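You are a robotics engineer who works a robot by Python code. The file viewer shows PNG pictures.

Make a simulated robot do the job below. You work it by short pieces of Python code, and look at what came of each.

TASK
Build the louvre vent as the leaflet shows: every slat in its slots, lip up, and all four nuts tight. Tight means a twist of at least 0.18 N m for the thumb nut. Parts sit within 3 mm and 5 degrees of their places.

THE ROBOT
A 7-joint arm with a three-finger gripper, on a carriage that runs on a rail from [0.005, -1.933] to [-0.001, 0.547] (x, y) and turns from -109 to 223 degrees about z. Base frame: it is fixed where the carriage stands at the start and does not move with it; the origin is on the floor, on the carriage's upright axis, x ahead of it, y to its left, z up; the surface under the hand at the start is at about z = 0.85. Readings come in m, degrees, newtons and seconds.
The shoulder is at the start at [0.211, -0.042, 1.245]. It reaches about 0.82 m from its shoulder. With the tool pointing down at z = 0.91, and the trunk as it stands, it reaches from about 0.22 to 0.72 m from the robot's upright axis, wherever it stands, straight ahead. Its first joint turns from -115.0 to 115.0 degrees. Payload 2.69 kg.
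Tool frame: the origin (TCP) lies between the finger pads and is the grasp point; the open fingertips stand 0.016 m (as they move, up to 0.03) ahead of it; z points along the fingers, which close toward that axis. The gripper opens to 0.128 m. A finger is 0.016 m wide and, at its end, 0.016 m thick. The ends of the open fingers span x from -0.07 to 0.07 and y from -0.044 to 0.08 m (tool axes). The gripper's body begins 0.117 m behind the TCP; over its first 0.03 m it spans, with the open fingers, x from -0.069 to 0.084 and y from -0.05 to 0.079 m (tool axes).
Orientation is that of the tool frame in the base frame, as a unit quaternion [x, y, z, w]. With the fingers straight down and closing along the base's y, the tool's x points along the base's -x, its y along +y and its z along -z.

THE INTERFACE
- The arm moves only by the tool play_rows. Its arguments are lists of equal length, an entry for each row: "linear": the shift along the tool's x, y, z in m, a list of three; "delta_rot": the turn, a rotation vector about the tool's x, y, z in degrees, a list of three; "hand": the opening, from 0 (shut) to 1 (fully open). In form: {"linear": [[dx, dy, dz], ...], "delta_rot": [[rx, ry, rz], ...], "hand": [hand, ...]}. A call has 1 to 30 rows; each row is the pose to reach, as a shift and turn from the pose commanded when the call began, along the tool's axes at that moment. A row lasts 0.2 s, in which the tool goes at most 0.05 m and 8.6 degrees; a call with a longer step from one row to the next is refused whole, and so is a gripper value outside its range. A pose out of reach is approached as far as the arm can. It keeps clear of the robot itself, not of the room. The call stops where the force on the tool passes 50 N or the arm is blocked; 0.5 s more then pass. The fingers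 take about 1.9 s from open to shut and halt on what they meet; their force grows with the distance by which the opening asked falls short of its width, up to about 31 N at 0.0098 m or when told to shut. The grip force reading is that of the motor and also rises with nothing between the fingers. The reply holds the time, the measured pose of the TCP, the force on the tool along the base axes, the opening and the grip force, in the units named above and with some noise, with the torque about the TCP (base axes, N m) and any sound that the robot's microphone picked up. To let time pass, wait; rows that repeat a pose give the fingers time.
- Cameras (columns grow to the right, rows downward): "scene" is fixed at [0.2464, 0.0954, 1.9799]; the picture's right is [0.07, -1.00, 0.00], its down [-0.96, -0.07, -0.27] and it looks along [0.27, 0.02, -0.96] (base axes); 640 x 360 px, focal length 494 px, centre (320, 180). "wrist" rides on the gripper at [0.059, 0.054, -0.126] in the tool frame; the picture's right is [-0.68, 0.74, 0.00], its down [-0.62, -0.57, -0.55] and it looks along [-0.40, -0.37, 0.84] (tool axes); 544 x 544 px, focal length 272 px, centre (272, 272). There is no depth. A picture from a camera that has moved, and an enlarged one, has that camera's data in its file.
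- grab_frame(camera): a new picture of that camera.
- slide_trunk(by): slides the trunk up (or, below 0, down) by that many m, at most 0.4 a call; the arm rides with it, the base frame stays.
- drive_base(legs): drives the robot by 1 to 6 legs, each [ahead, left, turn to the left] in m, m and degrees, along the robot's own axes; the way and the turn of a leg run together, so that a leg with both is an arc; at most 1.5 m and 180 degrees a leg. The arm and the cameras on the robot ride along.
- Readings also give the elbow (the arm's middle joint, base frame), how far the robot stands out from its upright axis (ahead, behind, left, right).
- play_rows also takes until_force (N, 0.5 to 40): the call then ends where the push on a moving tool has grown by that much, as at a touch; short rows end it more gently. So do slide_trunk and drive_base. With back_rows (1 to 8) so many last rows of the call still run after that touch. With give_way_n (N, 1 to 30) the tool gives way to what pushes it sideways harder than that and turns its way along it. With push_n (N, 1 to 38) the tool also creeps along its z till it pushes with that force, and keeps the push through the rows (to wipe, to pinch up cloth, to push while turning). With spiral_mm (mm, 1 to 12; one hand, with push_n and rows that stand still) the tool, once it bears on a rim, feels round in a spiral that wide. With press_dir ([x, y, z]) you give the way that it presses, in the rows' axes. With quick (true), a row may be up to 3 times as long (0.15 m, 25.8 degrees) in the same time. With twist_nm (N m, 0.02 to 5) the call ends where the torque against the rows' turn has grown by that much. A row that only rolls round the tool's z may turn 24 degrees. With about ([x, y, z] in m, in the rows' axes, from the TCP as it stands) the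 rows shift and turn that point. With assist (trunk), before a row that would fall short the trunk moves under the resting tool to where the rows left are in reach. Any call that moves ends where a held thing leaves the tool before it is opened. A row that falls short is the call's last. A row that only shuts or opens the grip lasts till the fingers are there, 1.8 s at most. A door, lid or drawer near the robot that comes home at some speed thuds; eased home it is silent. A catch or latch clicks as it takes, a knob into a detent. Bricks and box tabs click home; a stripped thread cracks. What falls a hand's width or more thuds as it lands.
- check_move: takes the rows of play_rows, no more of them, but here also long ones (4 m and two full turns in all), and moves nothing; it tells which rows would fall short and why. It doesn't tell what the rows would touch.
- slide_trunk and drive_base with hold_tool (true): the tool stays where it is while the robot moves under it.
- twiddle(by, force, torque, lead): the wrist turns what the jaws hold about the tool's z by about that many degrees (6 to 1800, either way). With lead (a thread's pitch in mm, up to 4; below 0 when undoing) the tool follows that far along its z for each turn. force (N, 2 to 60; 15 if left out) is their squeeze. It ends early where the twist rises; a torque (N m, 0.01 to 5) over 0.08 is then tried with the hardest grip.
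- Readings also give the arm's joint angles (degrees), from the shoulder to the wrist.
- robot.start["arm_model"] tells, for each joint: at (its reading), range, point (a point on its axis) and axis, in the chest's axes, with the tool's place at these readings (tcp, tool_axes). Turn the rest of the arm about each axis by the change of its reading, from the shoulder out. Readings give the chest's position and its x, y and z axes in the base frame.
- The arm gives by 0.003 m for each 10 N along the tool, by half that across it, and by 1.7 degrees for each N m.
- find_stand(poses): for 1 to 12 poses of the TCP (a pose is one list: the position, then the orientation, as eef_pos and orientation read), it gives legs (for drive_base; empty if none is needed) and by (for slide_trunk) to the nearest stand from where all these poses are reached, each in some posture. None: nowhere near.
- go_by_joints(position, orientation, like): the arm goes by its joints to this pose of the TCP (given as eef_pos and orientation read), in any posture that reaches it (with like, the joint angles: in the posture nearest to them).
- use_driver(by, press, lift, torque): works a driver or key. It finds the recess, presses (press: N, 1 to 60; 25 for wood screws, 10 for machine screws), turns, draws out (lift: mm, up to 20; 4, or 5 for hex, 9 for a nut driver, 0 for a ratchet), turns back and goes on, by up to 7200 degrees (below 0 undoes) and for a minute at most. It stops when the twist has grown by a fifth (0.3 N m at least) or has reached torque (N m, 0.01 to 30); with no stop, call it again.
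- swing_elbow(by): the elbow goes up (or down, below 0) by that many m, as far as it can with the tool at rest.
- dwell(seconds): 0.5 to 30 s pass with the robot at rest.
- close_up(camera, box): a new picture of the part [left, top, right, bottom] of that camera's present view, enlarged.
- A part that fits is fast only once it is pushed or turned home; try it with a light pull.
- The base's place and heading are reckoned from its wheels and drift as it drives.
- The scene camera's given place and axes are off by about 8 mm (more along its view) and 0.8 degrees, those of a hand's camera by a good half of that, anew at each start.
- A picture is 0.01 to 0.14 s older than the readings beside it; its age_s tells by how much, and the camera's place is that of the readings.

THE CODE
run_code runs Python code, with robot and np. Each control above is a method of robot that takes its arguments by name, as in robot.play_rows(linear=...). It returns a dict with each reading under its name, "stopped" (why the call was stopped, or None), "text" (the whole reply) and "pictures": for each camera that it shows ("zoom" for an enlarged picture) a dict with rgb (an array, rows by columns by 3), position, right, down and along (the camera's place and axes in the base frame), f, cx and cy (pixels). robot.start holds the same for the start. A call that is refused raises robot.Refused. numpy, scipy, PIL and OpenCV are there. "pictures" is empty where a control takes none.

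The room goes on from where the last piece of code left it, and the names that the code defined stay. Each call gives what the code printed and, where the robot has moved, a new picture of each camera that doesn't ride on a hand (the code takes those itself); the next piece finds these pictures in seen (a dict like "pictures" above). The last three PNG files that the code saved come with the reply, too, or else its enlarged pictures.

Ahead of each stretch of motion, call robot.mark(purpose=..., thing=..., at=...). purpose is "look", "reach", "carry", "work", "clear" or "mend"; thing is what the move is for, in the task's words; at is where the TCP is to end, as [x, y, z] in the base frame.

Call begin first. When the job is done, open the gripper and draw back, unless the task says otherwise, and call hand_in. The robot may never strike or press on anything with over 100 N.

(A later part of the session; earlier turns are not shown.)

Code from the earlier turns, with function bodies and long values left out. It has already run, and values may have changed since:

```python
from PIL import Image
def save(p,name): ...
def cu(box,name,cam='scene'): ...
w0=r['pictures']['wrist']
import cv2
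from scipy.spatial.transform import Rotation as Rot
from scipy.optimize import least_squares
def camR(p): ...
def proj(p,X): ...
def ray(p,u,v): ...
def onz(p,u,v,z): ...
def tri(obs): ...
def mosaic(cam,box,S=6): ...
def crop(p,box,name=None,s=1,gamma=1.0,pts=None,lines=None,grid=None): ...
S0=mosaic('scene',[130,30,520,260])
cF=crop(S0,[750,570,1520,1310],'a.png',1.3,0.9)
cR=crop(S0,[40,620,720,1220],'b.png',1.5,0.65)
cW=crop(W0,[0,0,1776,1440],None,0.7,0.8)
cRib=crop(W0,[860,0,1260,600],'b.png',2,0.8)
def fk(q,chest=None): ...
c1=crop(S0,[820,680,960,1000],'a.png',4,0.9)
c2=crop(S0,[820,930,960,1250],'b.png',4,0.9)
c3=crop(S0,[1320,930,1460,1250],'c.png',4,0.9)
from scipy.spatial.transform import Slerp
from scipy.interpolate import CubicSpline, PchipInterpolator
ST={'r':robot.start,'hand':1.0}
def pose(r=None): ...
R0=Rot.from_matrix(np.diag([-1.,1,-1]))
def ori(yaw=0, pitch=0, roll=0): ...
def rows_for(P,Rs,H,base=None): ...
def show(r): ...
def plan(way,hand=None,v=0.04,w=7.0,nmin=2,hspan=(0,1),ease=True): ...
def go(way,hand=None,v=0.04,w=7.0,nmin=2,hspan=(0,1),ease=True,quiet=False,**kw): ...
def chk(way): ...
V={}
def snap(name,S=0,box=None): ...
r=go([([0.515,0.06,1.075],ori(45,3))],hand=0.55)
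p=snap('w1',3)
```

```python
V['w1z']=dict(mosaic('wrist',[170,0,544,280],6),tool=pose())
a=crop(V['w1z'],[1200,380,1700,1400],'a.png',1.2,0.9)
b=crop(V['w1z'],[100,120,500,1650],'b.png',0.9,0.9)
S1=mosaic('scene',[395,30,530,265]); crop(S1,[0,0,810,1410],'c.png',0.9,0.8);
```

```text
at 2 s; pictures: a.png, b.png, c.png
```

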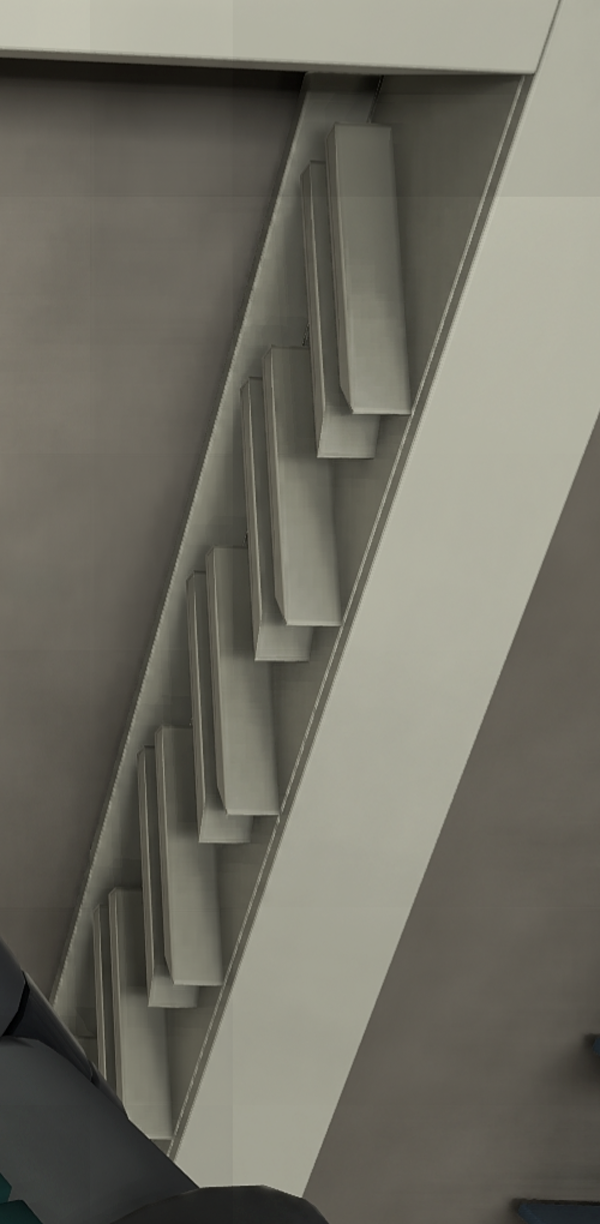

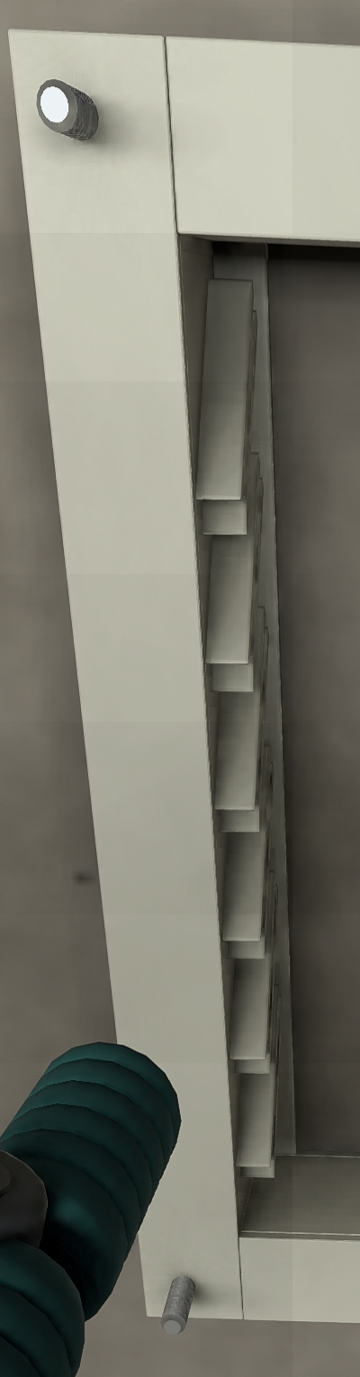

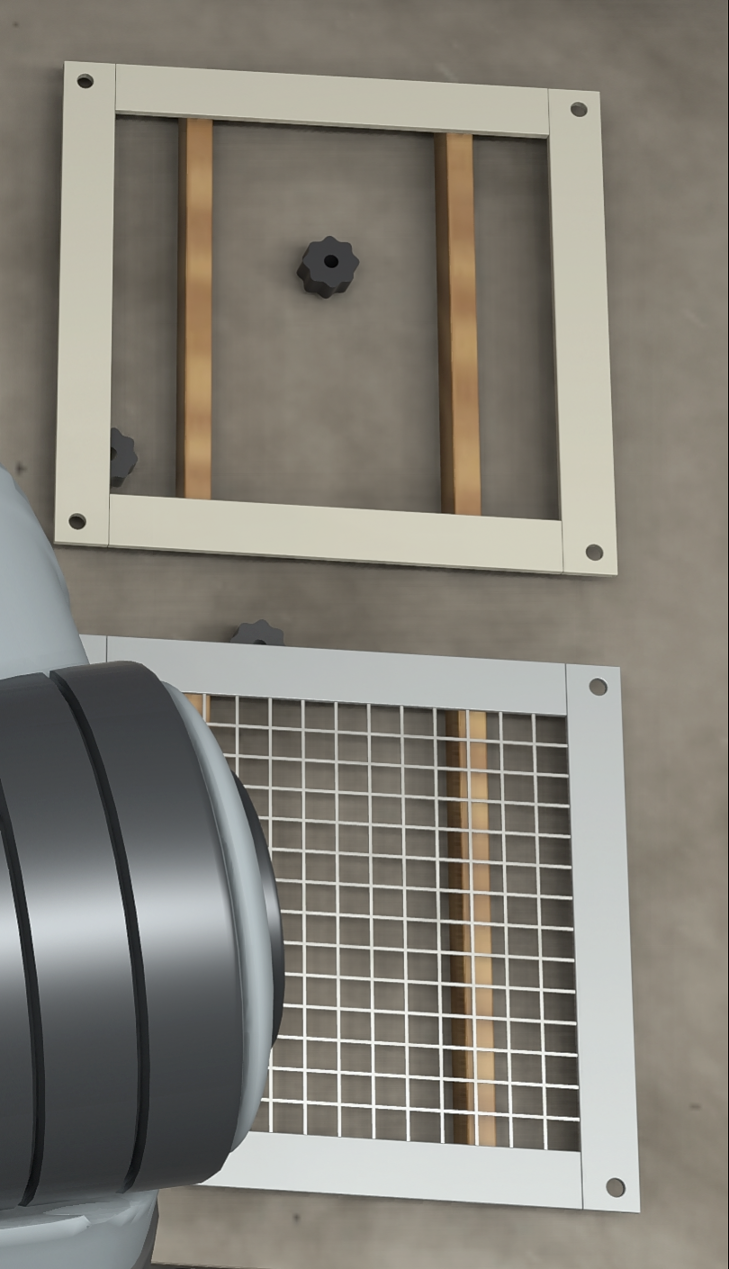

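```python
r=go([([0.455,0.235,1.02],ori(68,10))],hand=0.2)
p=snap('w2',4); save(crop(p,[0,0,2176,2176],None,0.55,0.85),'a.png')
```

```text
t 3.8 pos [0.4552 0.235  1.0192] z [ 0.1724 -0.0063 -0.985 ] F [-0.3, -0.4, 0.8] T [0.01, -0.01, 0.02] w 0.0251 gf 0.1 q [-26.7, -12.3, 26.6, 135.4, -36.1, 14.1, -1.0]  
    joints allow a turn about the tool's z of: [230.0, -170.0]
at 4 s; pictures: scene, a.png
```

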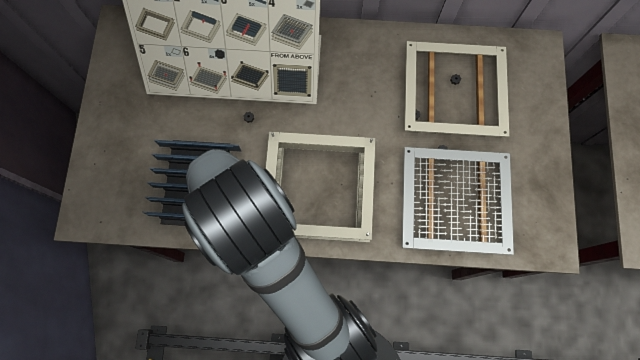

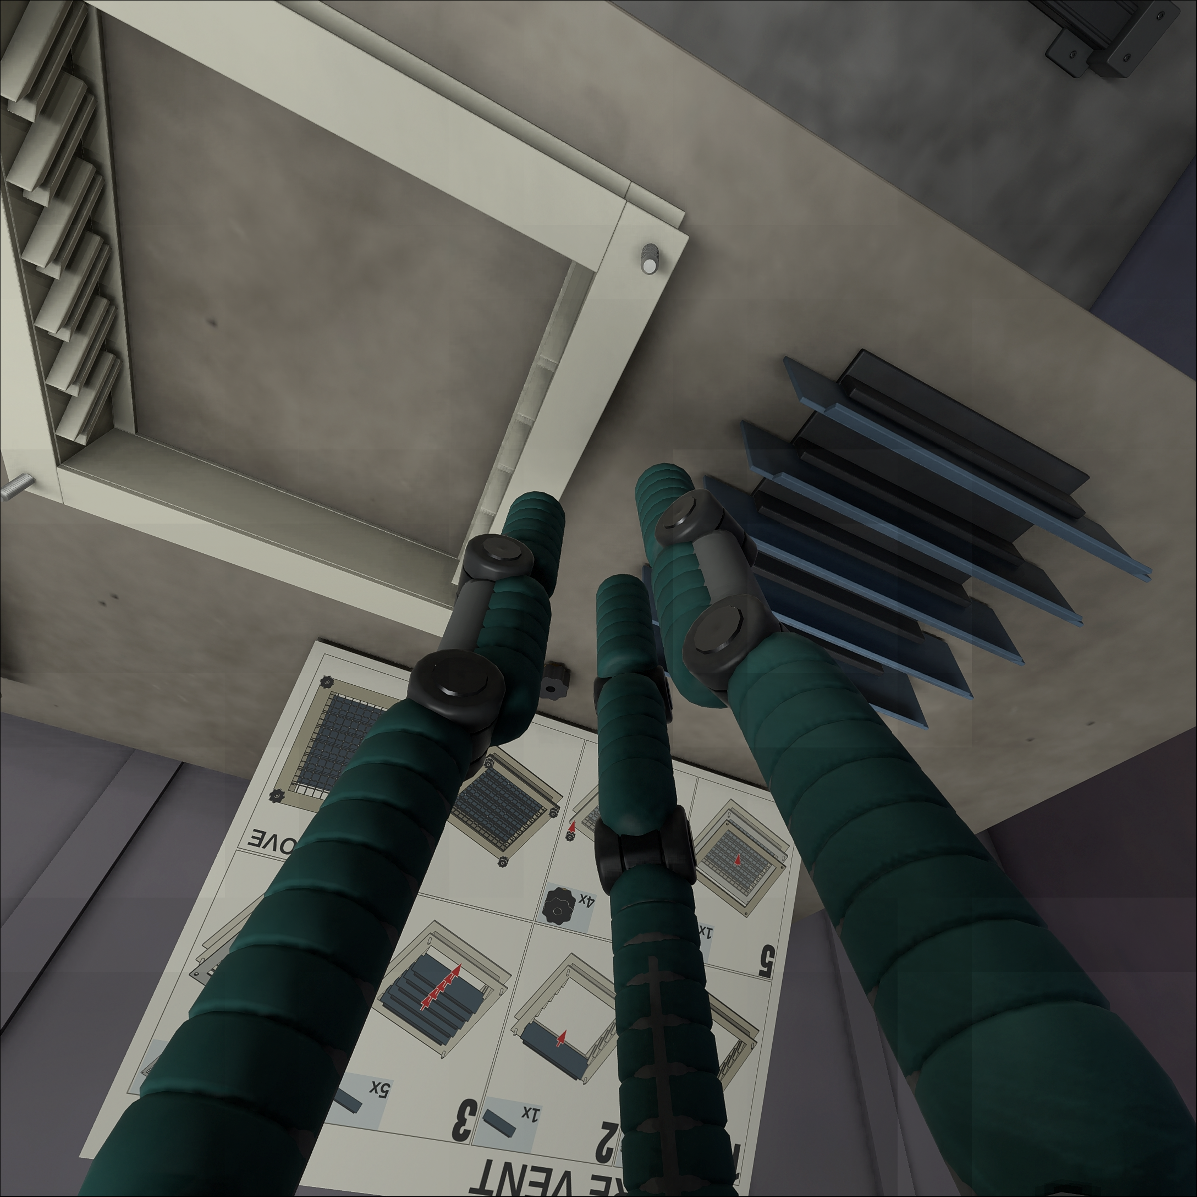

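```python
V['w2z']=dict(mosaic('wrist',[0,0,90,240],6),tool=pose())
c=crop(V['w2z'],[0,0,420,1440],'a.png',1.0,0.8)
V['w2s']=dict(mosaic('wrist',[310,150,544,340],6),tool=pose())
d=crop(V['w2s'],[0,0,1404,1140],'b.png',1.0,0.6)
S2=mosaic('scene',[250,30,530,265]); crop(S2,[0,0,1680,1410],'c.png',0.7,0.8);
```

```text
at 4 s; pictures: a.png, b.png, c.png
```

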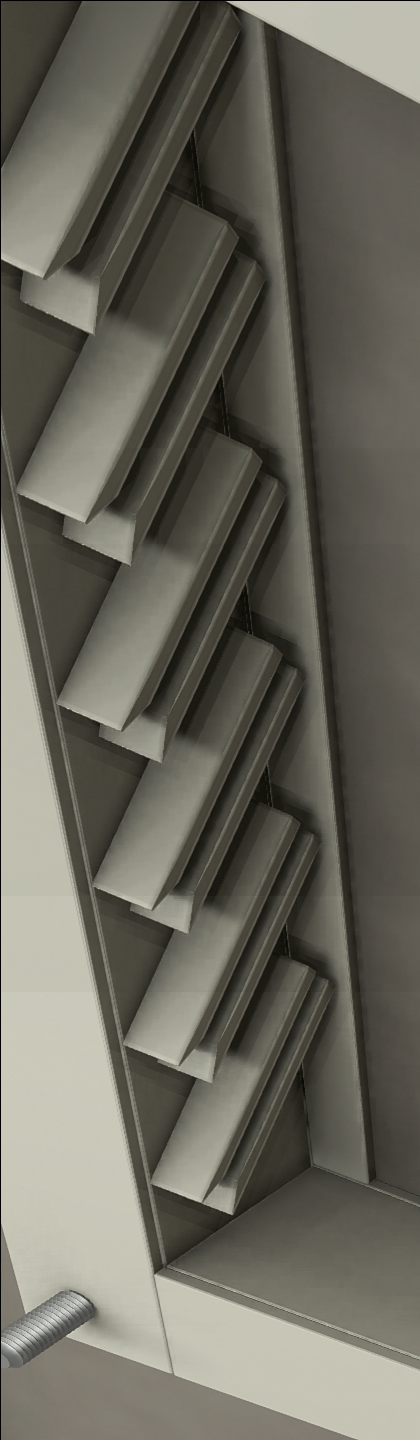

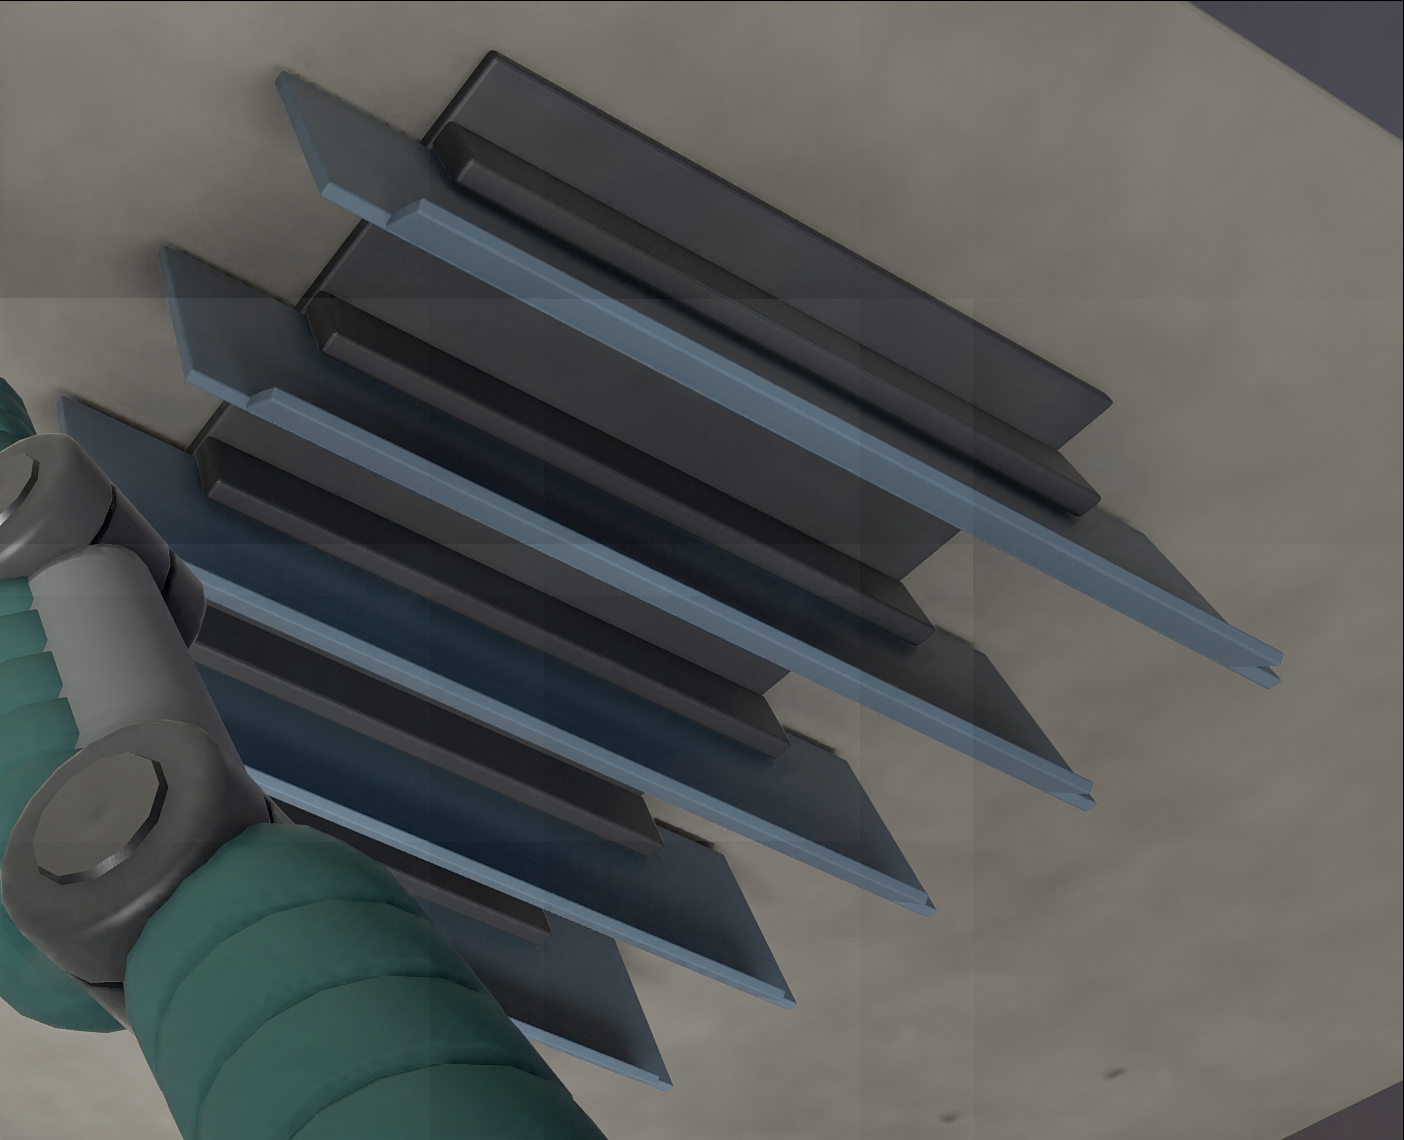

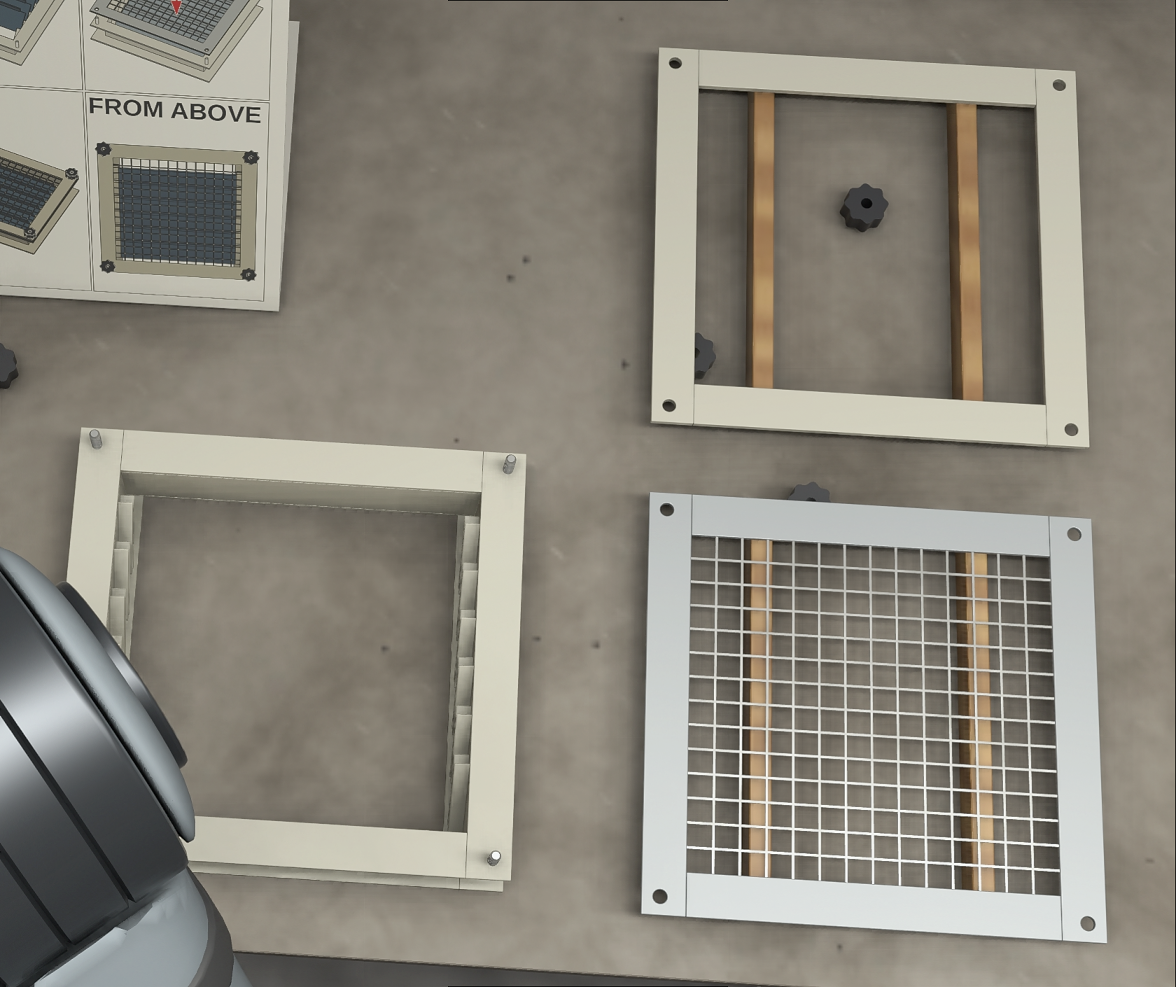

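```python
w1=crop(V['w1'],[0,0,1632,1632],None,0.7); w2=crop(V['w2'],[0,0,2176,2176],None,0.55); cS=crop(S2,[0,0,1680,1410],None,0.7)
w1a,w1b,w2c,w2d=a,b,c,d
OBS=[]
def add(view,p,**pts):
    for k,uv in pts.items(): OBS.append((view,p,k,np.array(uv,float)))
def addl(view,p,pre,ks,L):
    for k,uv in zip(ks,L): OBS.append((view,p,pre+str(k),np.array(uv,float)))
add('w0',cRib,fFR=(604,1132),sFR=(728,1027),iFR=(661,910),stFR=(668,1056),A=(569,235),B=(176,733),C=(20,874),D=(746,1049))
addl('w0',cRib,'Ru',[1,2,3,4,5],[(644,782),(559,634),(468,476),(372,307),(269,127)])
addl('w0',cRib,'Rl',[1,2,3,4,5],[(648,814),(565,669),(476,515),(382,353),(282,179)])
add('w0',cW,mFL=(648,472.5),mNL=(354,94),mNR=(77,466),mFR=(370,716.5),cNL=(711,553.5),cFL=(884,777),cFR=(624.5,935),cNR=(436,773.5),
    mcNL=(352,53),mcFL=(673,474),mcFR=(372,734),mcNR=(52,465),ccNL=(716,530),ccFL=(904,777),ccFR=(623,946),ccNR=(416,773),nut1=(681,794))
add('w1',w1b,fNR=(9,30),sNR=(164,37),iNR=(178,234),iFR=(241,1236),sFR=(243,1320),fFR=(147,1316),stNR=(54,104),stFR=(173,1327),B=(82,877))
addl('w1',w1b,'Ru',[6,5,4,3,2,1],[(241,499),(248,663),(254,809),(261,941),(266,1059),(270,1166)])
addl('w1',w1b,'Rl',[6,5,4,3,2,1],[(246,534),(253,691),(259,831),(264,958),(269,1073),(274,1177)])
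add('w1',w1a,iNL=(534,73))
addl('w1',w1a,'Lu',[6,5,4,3],[(353,413),(287,625),(227,814),(174,985)])
addl('w1',w1a,'Ll',[6,5,4,3],[(317,457),(255,660),(199,842),(148,1006)])
addl('w1',w1a,'Lb',[6,5,4,3],[(335,124),(272,347),(214,548),(162,727)])
add('w1',w1,fNL=(1015,84),sNL=(957.5,81.5),stNL=(1007,111),mNL=(210.5,50),mcNL=(229,20),mFL=(324,505),cNR=(13,573),cFR=(139,765),cFL=(389,768),ccFL=(401,775),A=(567,370),C=(368,379),E=(473,659),F=(482,649))
addl('w2',w2c,'Ru',[6,5,4,3,2,1],[(44,279),(86,523),(121,730),(152,909),(179,1065),(203,1202)])
addl('w2',w2c,'Rl',[6,5,4,3,2,1],[(94,335),(131,566),(163,763),(189,933),(212,1082),(233,1215)])
addl('w2',w2c,'Rb',[5,4,3,2,1],[(229,222),(253,447),(273,639),(292,814),(308,964)])
add('w2',w2c,iFR=(156,1273),sFR=(173,1374))
add('w2',w2,fNL=(689,236),sNL=(626,200),iNL=(596,272),stNL=(650,266),A=(212,323),E=(115,597),F=(103,603),nut4=(550,688))
add('s',cF,fFL=(112,53),fFR=(938.5,102.5),fNR=(910.5,894),fNL=(37,839),iFL=(186,133),iFR=(856,173.5),iNR=(828,805),iNL=(129,762),sFR=(859,98),sNR=(825,889),sNL=(122,844),
    stFL=(135.5,65),stFR=(910.5,110.5),stNR=(882,848),stNL=(67,796),A=(675,464),B=(958,445),D=(809,77))
add('s',cS,mFL=(667,509.5),mNL=(660,896.5),mNR=(1088,923.5),mFR=(1074.5,534),cNL=(669,405.5),cFL=(675,63),cFR=(1059.5,85),cNR=(1071.5,429.5),
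    mcFL=(650,492),mcNL=(642,914),mcNR=(1107,943),mcFR=(1091.5,518.5),ccFL=(659,47.5),ccFR=(1075.5,71),ccNR=(1089,446),ccNL=(652,421),nut1=(866.5,203.5),C=(596,645),E=(511,278),F=(526,260))
add('s',robot.start['pictures']['scene'],nut4=(248.8,116.5))
add('s',c2,Lu6=(239,518),Ll6=(248,466),Lu5=(263,239),Ll5=(271,190))
add('s',c1,Lu1=(358,152),Lu2=(333,420),Ll2=(345,377),Lu3=(310,689),Ll3=(320,645),Lu4=(287,962),Ll4=(296,915))
add('s',c3,Ru6=(199,643),Rl6=(196,591),Ru5=(210,363),Rl5=(208,313),Ru4=(222,83),Rl4=(219,35))
def ortho(M):
    U,_,Vt=np.linalg.svd(M); return U@Vt
Rc_tool=ortho(camR(V['w0'])@pose(robot.start)[1].as_matrix())  # cam<-tool nominal
def corr(p,x):
    # x: rotvec(cam frame, rad), shift (cam frame)
    Rm=ortho(camR(p)); q=dict(p); Rn=Rot.from_rotvec(x[:3]).as_matrix()@Rm
    q['position']=np.array(p['position'])+Rm.T@x[3:6]; q['right'],q['down'],q['along']=Rn; return q
FP=dict(x=0.516,y=0.11,yaw=0.005,z=0.895,hx=0.119,hy=0.124,ix=0.095,iy=0.100,sx=0.11,sy=0.115,sh=0.015,pitch=0.026,ux=0.075,uz=-0.004,lx=0.08,lz=-0.008,ry=0.092,bx=0.04,bz=-0.04,
        mx=0.509,my=-0.21,myaw=0.005,mz=0.87,cx=0.79,cy=-0.21,cyaw=0.005,cz=0.87,tz=0.85)
SG={'F':1,'N':-1,'L':1,'R':-1}
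def rz(a,x,y): return np.array([x*np.cos(a)-y*np.sin(a),x*np.sin(a)+y*np.cos(a)])
def fpt(F,x,y,z): return np.r_[np.array([F['x'],F['y']])+rz(F['yaw'],x,y),F['z']+z]
def model(k,F):
    if k[-2:] in ('FL','FR','NL','NR'):
        a_,b_=SG[k[-2]],SG[k[-1]]; t=k[:-2]
        if t=='f': return fpt(F,a_*F['hx'],b_*F['hy'],0)
        if t=='s': return fpt(F,a_*F['hx'],b_*F['iy'],0)
        if t=='i': return fpt(F,a_*F['ix'],b_*F['iy'],0)
        if t=='st': return fpt(F,a_*F['sx'],b_*F['sy'],F['sh'])
        o=t[0]; hx,hy=(F['sx'],F['sy']) if len(t)==1 else (F['hx'],F['hy'])
        return np.r_[np.array([F[o+'x'],F[o+'y']])+rz(F[o+'yaw'],a_*hx,b_*hy),F[o+'z']]
    if k[0] in 'LR' and k[1] in 'ulb' and len(k)==3:
        return fpt(F,F[k[1]+'x']-(int(k[2])-1)*F['pitch'],SG[k[0]]*F['ry'],F[k[1]+'z'])
    return None
def bundle(verbose=True):
    global FP,XW,XS,XV,FREE
    keys=list(FP); free=sorted({o[2] for o in OBS if model(o[2],FP) is None}); views=sorted({o[0] for o in OBS if o[0]!='s'})
    f0=[]
    for k in free:
        ob=[(o[1],*o[3]) for o in OBS if o[2]==k]; f0+=list(tri(ob)[0]) if len(ob)>1 else list(onz(*ob[0],0.87))
    x0=np.r_[np.zeros(12),np.zeros(6*len(views)),[FP[k] for k in keys],f0]
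    def unpack(x):
        i=12+6*len(views); F=dict(zip(keys,x[i:i+len(keys)])); fr=dict(zip(free,x[i+len(keys):].reshape(-1,3)))
        return x[:6],x[6:12],dict(zip(views,x[12:i].reshape(-1,6))),F,fr
    def res(x):
        xw,xs,xv,F,fr=unpack(x); out=[]; cache={}
        for vw,p,k,uv in OBS:
            if id(p) not in cache: cache[id(p)]=corr(p,xs if vw=='s' else xw+xv[vw])
            X=fr[k] if k in fr else model(k,F)
            out+=list((proj(cache[id(p)],X)[0]-uv)/(1.0 if len(k)>1 else 2.0))
        out+=list(xw/np.r_[[0.006]*3,[0.003]*3])+list(xs/np.r_[[0.012]*3,[0.008]*3])
        for v in views: out+=list(xv[v]/np.r_[[0.001]*3,[0.0004]*3])
        out+=[(fr[k][2]-F['tz'])/0.0003 for k in free if len(k)==1]
        return np.array(out)
    s=least_squares(res,x0,loss='soft_l1',x_scale=0.001)
    XW,XS,XV,FP,FREE=unpack(s.x); e=res(s.x)[:2*len(OBS)].reshape(-1,2)
    if verbose:
        print('rms',np.sqrt((e**2).mean())); print('wrist',np.degrees(XW[:3]),XW[3:]*1000,'scene',np.degrees(XS[:3]),XS[3:]*1000)
        for v in views: print(v,np.degrees(XV[v][:3]),XV[v][3:]*1000)
        sd=np.sqrt(np.diag(np.linalg.inv(s.jac.T@s.jac)))[12+6*len(views):]
        print({k:(round(float(FP[k]),4),round(float(sd[i]*1000),1)) for i,k in enumerate(keys)}); print(FREE)
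        print([(o[0],o[2],np.round(ee,1).tolist()) for o,ee in zip(OBS,e) if np.abs(ee).max()>2.5])
bundle()
print('slot angle',np.degrees(np.arctan2(FP['ux']-FP['bx'],FP['uz']-FP['bz'])), np.hypot(FP['ux']-FP['bx'],FP['uz']-FP['bz']))
```

```text
rms 0.8798639260108776
wrist [ 0.0368 -0.1923  0.0825] [-1.279   0.0599  1.8831] scene [ 0.7683 -0.1143  0.0741] [ 6.3855  4.5815 -3.6987]
w0 [ 0.0319 -0.0214  0.0256] [-0.0696 -0.0257  0.0979]
w1 [-0.0521  0.0029  0.035 ] [ 0.1501  0.0855 -0.4367]
w2 [ 0.0119  0.0128 -0.1122] [-0.0955 -0.0575  0.2779]
{'x': (0.517, 1.4), 'y': (0.1087, 1.7), 'yaw': (0.0094, 4.8), 'z': (0.8955, 3.5), 'hx': (0.1185, 0.4), 'hy': (0.1236, 0.4), 'ix': (0.0948, 0.3), 'iy': (0.0997, 0.4), 'sx': (0.1087, 0.4), 'sy': (0.1138, 0.4), 'sh': (0.0183, 0.3), 'pitch': (0.0269, 0.1), 'ux': (0.0774, 0.3), 'uz': (-0.0031, 0.2), 'lx': (0.0836, 0.3), 'lz': (-0.0094, 0.2), 'ry': (0.0919, 0.3), 'bx': (0.0456, 0.2), 'bz': (-0.0348, 0.3), 'mx': (0.5102, 1.6), 'my': (-0.211, 1.6), 'myaw': (0.0102, 4.8), 'mz': (0.8736, 3.6), 'cx': (0.7895, 2.4), 'cy': (-0.2082, 2.8), 'cyaw': (0.0108, 4.9), 'cz': (0.8742, 3.6), 'tz': (0.8511, 3.6)}
{'A': array([0.5314, 0.0563, 0.8511]), 'B': array([ 0.5437, -0.0289,  0.8511]), 'C': array([ 0.5424, -0.0622,  0.8511]), 'D': array([0.6584, 0.0224, 0.8511]), 'E': array([ 0.7629, -0.0043,  0.8511]), 'F': array([ 0.7734, -0.0118,  0.8511]), 'nut1': array([ 0.8167, -0.2084,  0.8687]), 'nut4': array([0.6799, 0.2903, 0.8668])}
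[('w1', 'sNR', [2.6, 0.1]), ('w1', 'E', [4.3, -4.7]), ('w1', 'F', [-4.4, 4.8]), ('w2', 'Rb3', [0.7, 5.6])]
slot angle 45.13325620897337 0.04486303662732249
at 4 s; pictures: none, as the robot has not moved
```

```python
OBS=[(v,p,({'E':'F','F':'E'}.get(k,k) if v=='w1' else k),uv) for v,p,k,uv in OBS if not(v=='w2' and k=='Rb3')]
bundle()
def cw(p,v=None): return corr(p,XW+(XV[v] if v in XV else 0))
def cs(p): return corr(p,XS)
e1=crop(S0,[60,1070,160,1130],'a.png',8,0.6); e2=crop(S0,[540,1100,640,1160],'b.png',8,0.6); e3=crop(V['w2s'],[250,50,480,250],'c.png',4,0.6)
```

```text
rms 0.6568376059338636
wrist [ 0.034  -0.2003  0.1036] [-1.2155  0.0207  1.7858] scene [ 0.7616 -0.1087  0.097 ] [ 6.4342  4.7976 -3.5322]
w0 [ 0.0339 -0.0242  0.0252] [-0.068  -0.0257  0.098 ]
w1 [-0.0457  0.0017  0.0351] [ 0.1482  0.0881 -0.4526]
w2 [ 0.0075  0.0164 -0.1042] [-0.0945 -0.0607  0.2846]
{'x': (0.5169, 1.4), 'y': (0.1087, 1.7), 'yaw': (0.0099, 4.8), 'z': (0.8957, 3.5), 'hx': (0.1184, 0.4), 'hy': (0.1235, 0.4), 'ix': (0.0948, 0.4), 'iy': (0.0996, 0.4), 'sx': (0.1087, 0.4), 'sy': (0.1138, 0.4), 'sh': (0.0183, 0.3), 'pitch': (0.0269, 0.1), 'ux': (0.0774, 0.3), 'uz': (-0.0031, 0.2), 'lx': (0.0836, 0.3), 'lz': (-0.0094, 0.2), 'ry': (0.0918, 0.3), 'bx': (0.0456, 0.2), 'bz': (-0.0347, 0.3), 'mx': (0.5102, 1.6), 'my': (-0.2109, 1.6), 'myaw': (0.0106, 4.9), 'mz': (0.8738, 3.6), 'cx': (0.7894, 2.4), 'cy': (-0.2079, 2.8), 'cyaw': (0.0112, 4.9), 'cz': (0.8745, 3.5), 'tz': (0.8513, 3.6)}
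{'A': array([0.5313, 0.0564, 0.8513]), 'B': array([ 0.5436, -0.0288,  0.8513]), 'C': array([ 0.5423, -0.0621,  0.8513]), 'D': array([0.6582, 0.0225, 0.8513]), 'E': array([ 0.762 , -0.0037,  0.8513]), 'F': array([ 0.7739, -0.0121,  0.8513]), 'nut1': array([ 0.8166, -0.2082,  0.8688]), 'nut4': array([0.6797, 0.2903, 0.8669])}
[('w1', 'sNR', [2.6, 0.1])]
at 4 s; pictures: a.png, b.png, c.png
```

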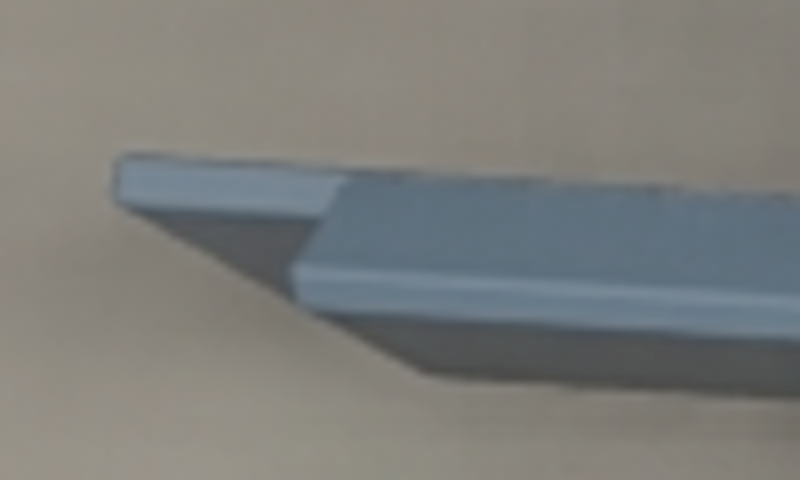

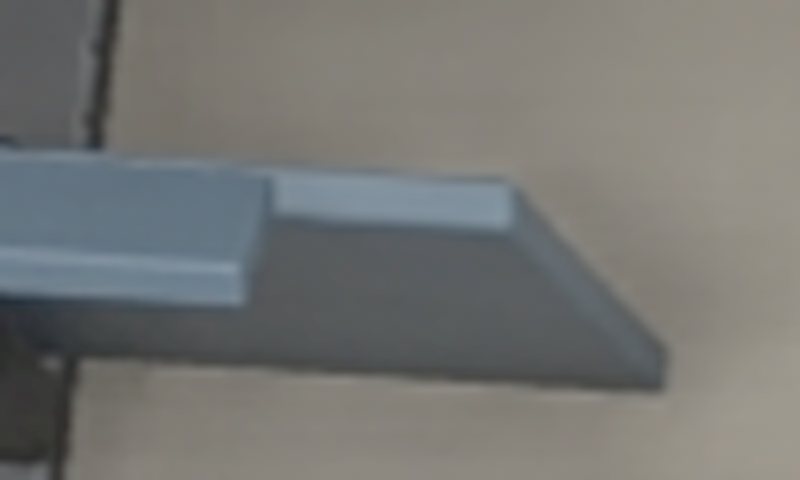

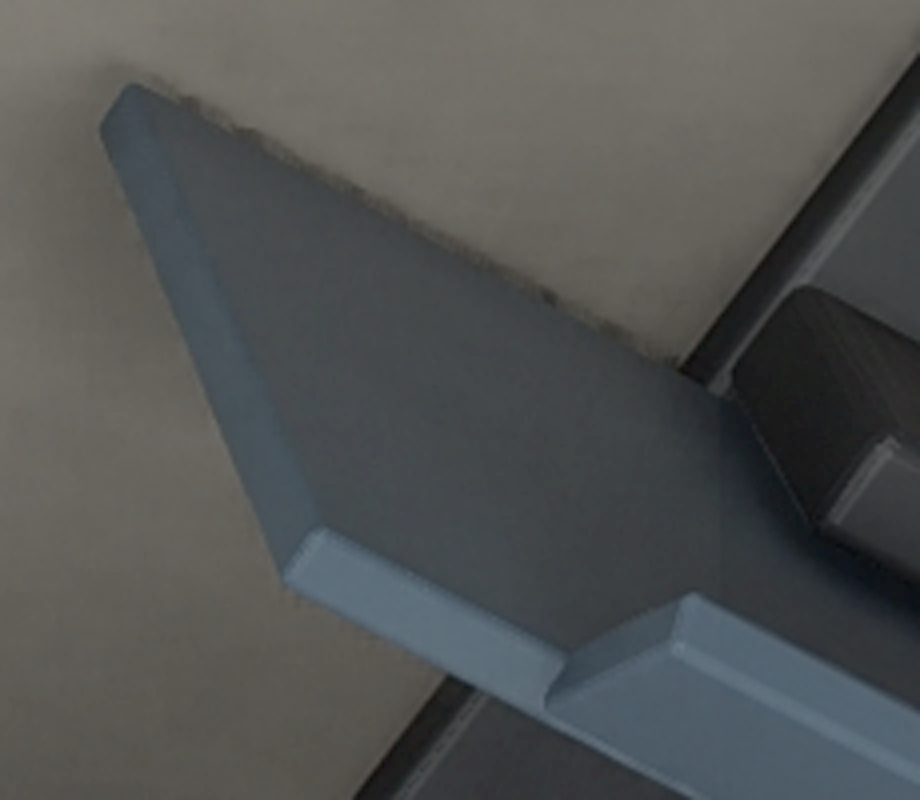

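```python
E1,E2,E3,D2=cs(e1),cs(e2),cw(e3,'w2'),cw(w2d,'w2')
for n,o in dict(Rtf=[(E2,514,180),(E3,283,583)],Rtn=[(E2,511,232),(E3,322,526)],Rbn=[(E2,664,392),(E3,135,82)],Rbf=[(E2,668,345),(E3,98,132)],
    lipbase=[(E2,272,178),(E3,545,706)],ridge=[(E2,243,264),(E3,677,648)],tip=[(E2,245,305),(E3,692,594)],
    Ltf=[(E1,118,155),(D2,1272,690)],Ltn=[(E1,113,206),(D2,1282,681)],Lbn=[(E1,428,374),(D2,1143,532)],Ltip=[(E1,298,308),(D2,1283,655)]).items():
    X,e=tri(o); print(n,X,round(e[0]*1000,2))
CR=cs(cR)
for i,(l_,r_) in enumerate([((155,57),(919,103)),((135,183),(904,229)),((115,310),(890,358)),((94,439),(875,488)),((73,571),(861,620)),((52,704),(846,754))]):
    print(i+1,onz(CR,*l_,0.8995),onz(CR,*r_,0.8995))
crop(V['w2'],[700,780,1500,1700],'a.png',1.2,0.8);
```

```text
Rtf [0.4263 0.2985 0.8993] 0.01
Rtn [0.4238 0.2983 0.8996] 0.03
Rbn [0.424  0.2984 0.8564] 0.03
Rbf [0.4264 0.2986 0.8556] 0.07
lipbase [0.4256 0.3096 0.8995] 0.09
ridge [0.4203 0.3092 0.9057] 0.09
tip [0.4188 0.3092 0.9041] 0.04
Ltf [0.4244 0.496  0.8985] 0.07
Ltn [0.4222 0.4959 0.8982] 0.26
Lbn [0.4223 0.496  0.8542] 0.06
Ltip [0.4174 0.4849 0.9028] 0.29
1 [0.5935 0.4971 0.8995] [0.5957 0.3001 0.8995]
2 [0.5595 0.4968 0.8995] [0.5618 0.3    0.8995]
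3 [0.5257 0.4965 0.8995] [0.5277 0.2995 0.8995]
4 [0.492  0.4963 0.8995] [0.4939 0.2993 0.8995]
5 [0.4579 0.496  0.8995] [0.46   0.2988 0.8995]
6 [0.4242 0.4957 0.8995] [0.4262 0.2985 0.8995]
at 4 s; pictures: a.png
```

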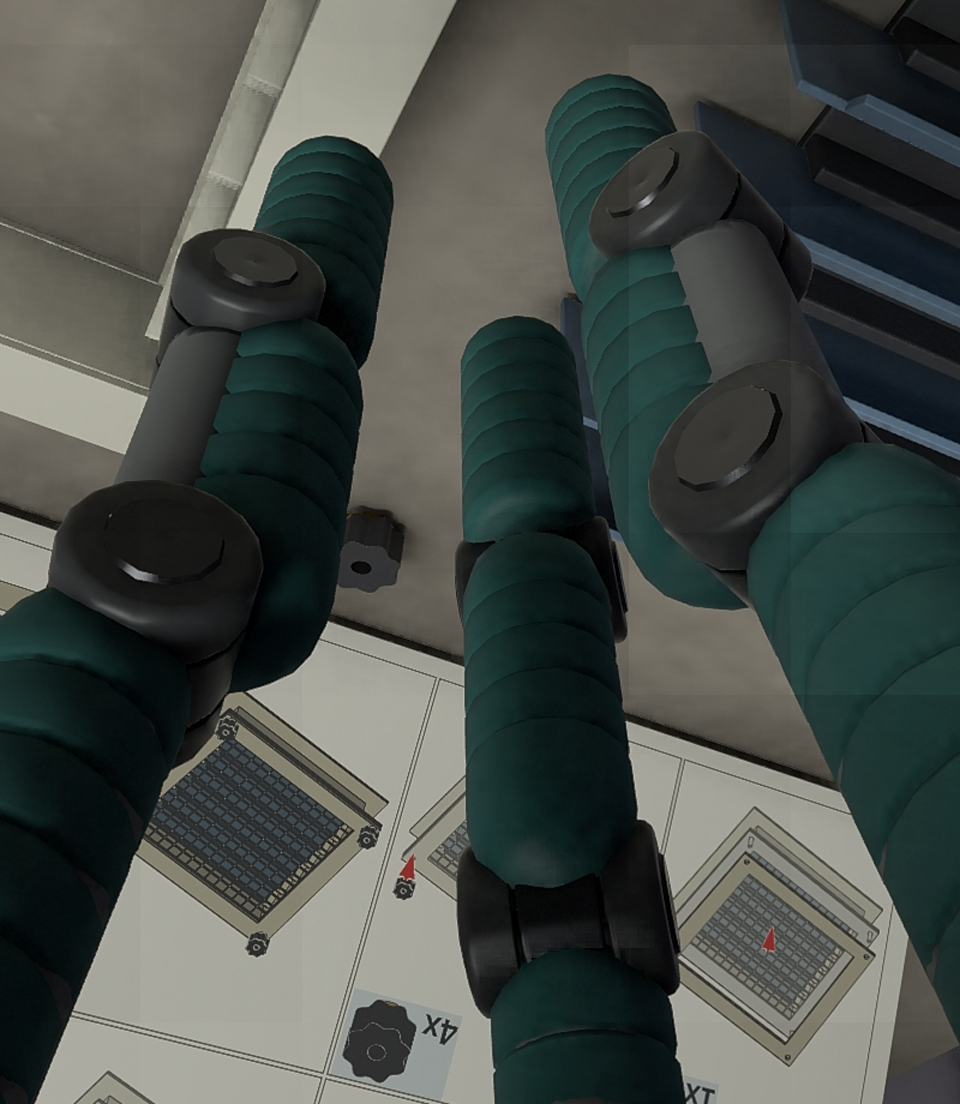

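```python
# nominal camera mount in the tool frame (averaged over views), then corrected
Ms=[];Ts=[]
for k in ('w0','w1','w2'):
    p=V[k]; tp,tR=p['tool']; Ms.append(ortho(camR(p))@tR.as_matrix()); Ts.append(tR.inv().apply(np.array(p['position'])-tp))
Mn=ortho(sum(Ms)); Tn=np.mean(Ts,0); print(Mn,Ts)
def toolcam(p):
    q=dict(p); q['right'],q['down'],q['along']=Mn; q['position']=Tn; return corr(q,XW)
def rotcam(p,deg):
    Rz=Rot.from_euler('z',deg,degrees=True); q=dict(p)
    for k in ('right','down','along','position'): q[k]=Rz.apply(np.array(p[k]))
    return q
fa=toolcam(crop(V['w2'],[700,780,1500,1700],None,1.2))
print(tri([(fa,609,137),(rotcam(fa,120),331,197),(rotcam(fa,-120),518,373)]))
f1=toolcam(w1); print(tri([(f1,700,416),(rotcam(f1,120),434,475),(rotcam(f1,-120),608,629)]))
f0=toolcam(robot.start['pictures']['scene']|w0); print(tri([(f0,386,166),(rotcam(f0,120),148,222),(rotcam(f0,-120),297.5,341.5)]))
print(toolcam(w0)['position'])
crop(V['w1'],[450,500,1300,1350],'a.png',1.3,0.7);
crop(V['w0'],[750,400,1632,1500],'b.png',1.0,0.7);
```

```text
[[-0.6766  0.7364  0.0005]
 [-0.6159 -0.5655 -0.5485]
 [-0.4036 -0.3714  0.8361]] [array([ 0.0599,  0.0541, -0.1261]), array([ 0.0605,  0.0542, -0.1266]), array([ 0.0602,  0.056 , -0.1268])]
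(array([0.0002, 0.0213, 0.0284]), [np.float64(0.001400076005909568), np.float64(0.001733076118404285), np.float64(0.0014473428206699022)])
(array([0.0005, 0.0445, 0.0278]), [np.float64(0.0013572143328324003), np.float64(0.0017746137393069624), np.float64(0.0014417875046854188)])
(array([0.0011, 0.0738, 0.0144]), [np.float64(0.0008123148973432647), np.float64(0.001418888776174115), np.float64(0.0009032444967162688)])
[ 0.0603  0.0532 -0.125 ]
at 4 s; pictures: a.png, b.png
```

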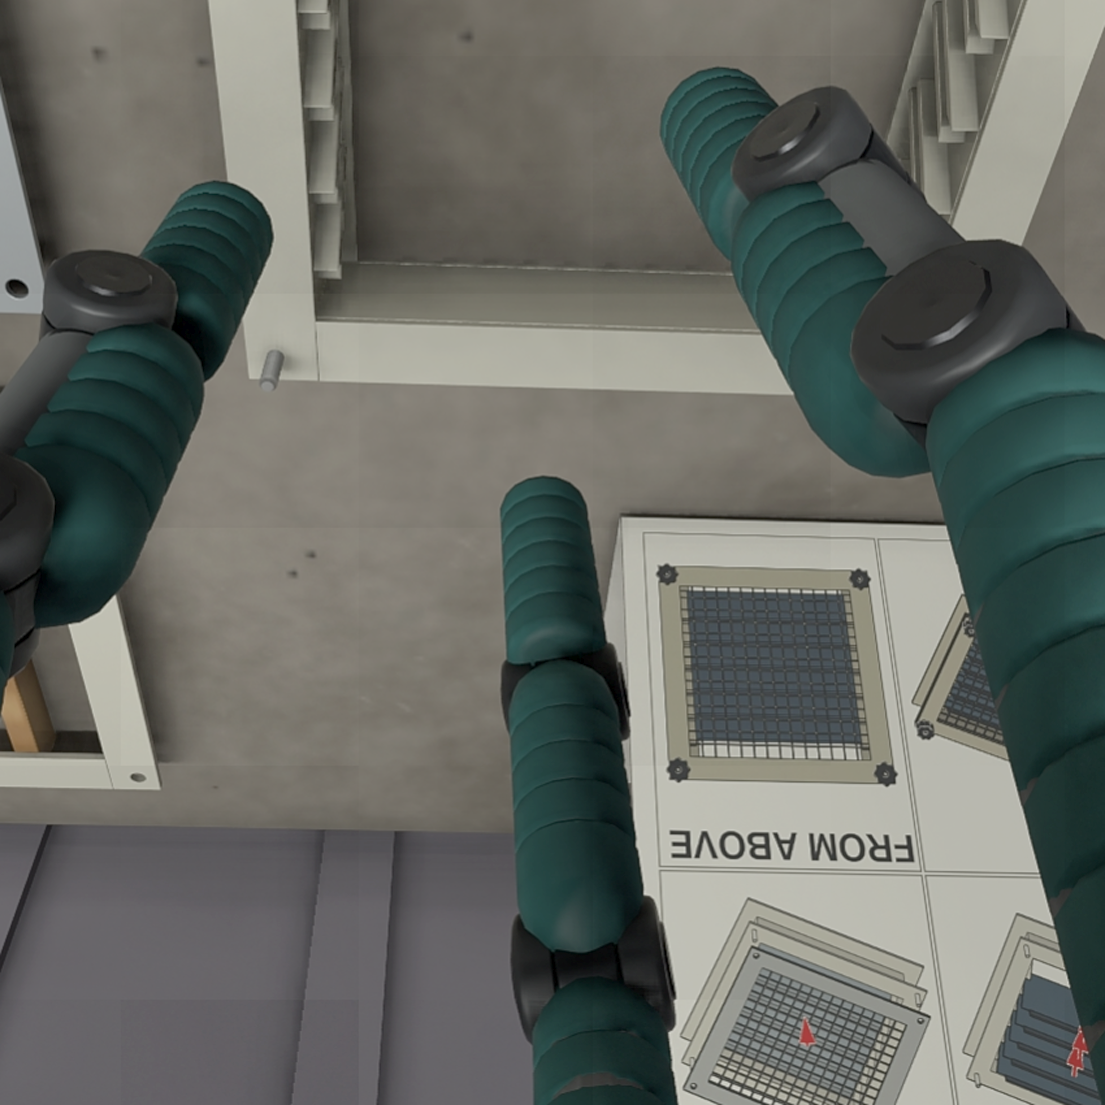

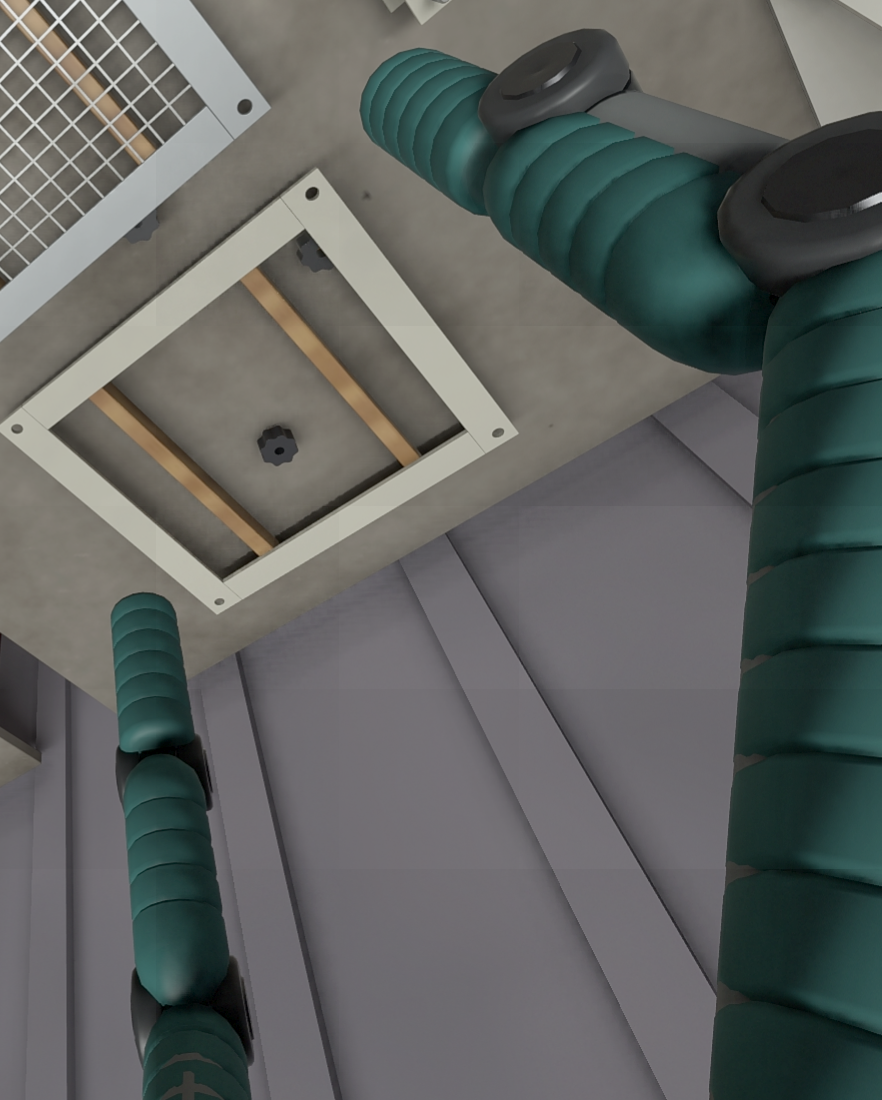

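```python
Tn=np.array([0.0594,0.0541,-0.1261])
g=robot.grab_frame(camera='wrist'); print([k for k in g], g.get('eef_pos'),g.get('orientation'), g['pictures']['wrist']['position'], V['w2']['position'],V['w2']['tool'][0])
def fing_pts(p,gw,zt,L=0.018):
    q=toolcam(p); im=cv2.GaussianBlur(p['rgb'].astype(np.float32),(0,0),0.8)
    m=((im[...,1]-im[...,0])/(im[...,1]+im[...,0]+8)>0.11)&(im[...,1]>im[...,2]*0.92)
    m=cv2.morphologyEx(m.astype('uint8'),cv2.MORPH_CLOSE,np.ones((5,5)))
    cn,_=cv2.findContours(m,cv2.RETR_EXTERNAL,cv2.CHAIN_APPROX_NONE); P=np.vstack([c_[:,0] for c_ in cn]).astype(float)+0.5
    out=[]
    for ang in (90,-30,210):
        r_=gw/2+0.008; A=np.array([r_*np.cos(np.radians(ang)),r_*np.sin(np.radians(ang)),zt])
        dd,tt=capd(q,P,A,True); k=(np.abs(dd-0.008)<0.0035)&(tt<L); out.append(P[k])
    return out
def capd(q,P,A,both=False,lean=0):
    D=np.c_[(P[:,0]-q['cx'])/q['f'],(P[:,1]-q['cy'])/q['f'],np.ones(len(P))]@camR(q); D/=np.linalg.norm(D,axis=1)[:,None]
    u=np.array([0,0,-1.])+lean*np.r_[A[:2]/np.linalg.norm(A[:2]),0]; u/=np.linalg.norm(u)
    w_=A-q['position']; b_=D@u; t=np.maximum(0,(b_*(D@w_)-w_@u)/(1-b_**2))
    X=w_+t[:,None]*u; dd=np.linalg.norm(np.cross(X,D),axis=1)
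    return (dd,t) if both else dd
FG=[(V['w0'],0.128,0.012),(V['w1'],0.0704,0.025),(V['w2'],0.0256,0.026)]
FPts=[fing_pts(p,gw,zt,0.012) for p,gw,zt in FG]
def fres(x,prior=True):
    out=[]
    for j,((p,gw,_),PP) in enumerate(zip(FG,FPts)):
        q=dict(p); q['right'],q['down'],q['along']=Mn; q['position']=Tn; q=corr(q,x[:6])
        for ang,P in zip((90,-30,210),PP):
            r_=gw/2+0.008+x[10]; A=np.array([r_*np.cos(np.radians(ang)),r_*np.sin(np.radians(ang)),x[6+j]])
            out.append((capd(q,P[::3],A,lean=x[11])-x[9])/0.0002)
    if prior: out.append((x[:6]-XW)/np.r_[[0.0002]*3,[0.0003]*3])
    return np.concatenate(out)
s=least_squares(fres,np.r_[XW,0.012,0.025,0.026,0.008,0,0],loss='soft_l1',x_scale=0.001)
print(np.degrees(s.x[:3]),s.x[3:]*1000,np.median(np.abs(fres(s.x)))*0.2)
q=dict(w0); q['right'],q['down'],q['along']=Mn; q['position']=Tn; print(corr(q,s.x[:6])['position'])
im=V['w2']['rgb'].copy()
for P in FPts[2]:
    for u,v in P[::4]: cv2.circle(im,(int(u),int(v)),1,(255,0,0),-1)
Image.fromarray(cv2.resize(im[800:1250,880:1330],None,fx=2,fy=2)).save('a.png')
```

```text
['stopped', 'text', 'taken', 'pictures'] None None [0.3599 0.2009 1.1315] [0.3599 0.2009 1.1315] [0.4552 0.235  1.0192]
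[-0.0068 -0.122  -0.3707] [-2.6146  1.2965  2.0352 10.3272 22.7277 23.801   7.6871 -0.183   7.9652] 0.10473220274347844
[ 0.0595  0.0507 -0.1251]
at 4 s; pictures: a.png
```

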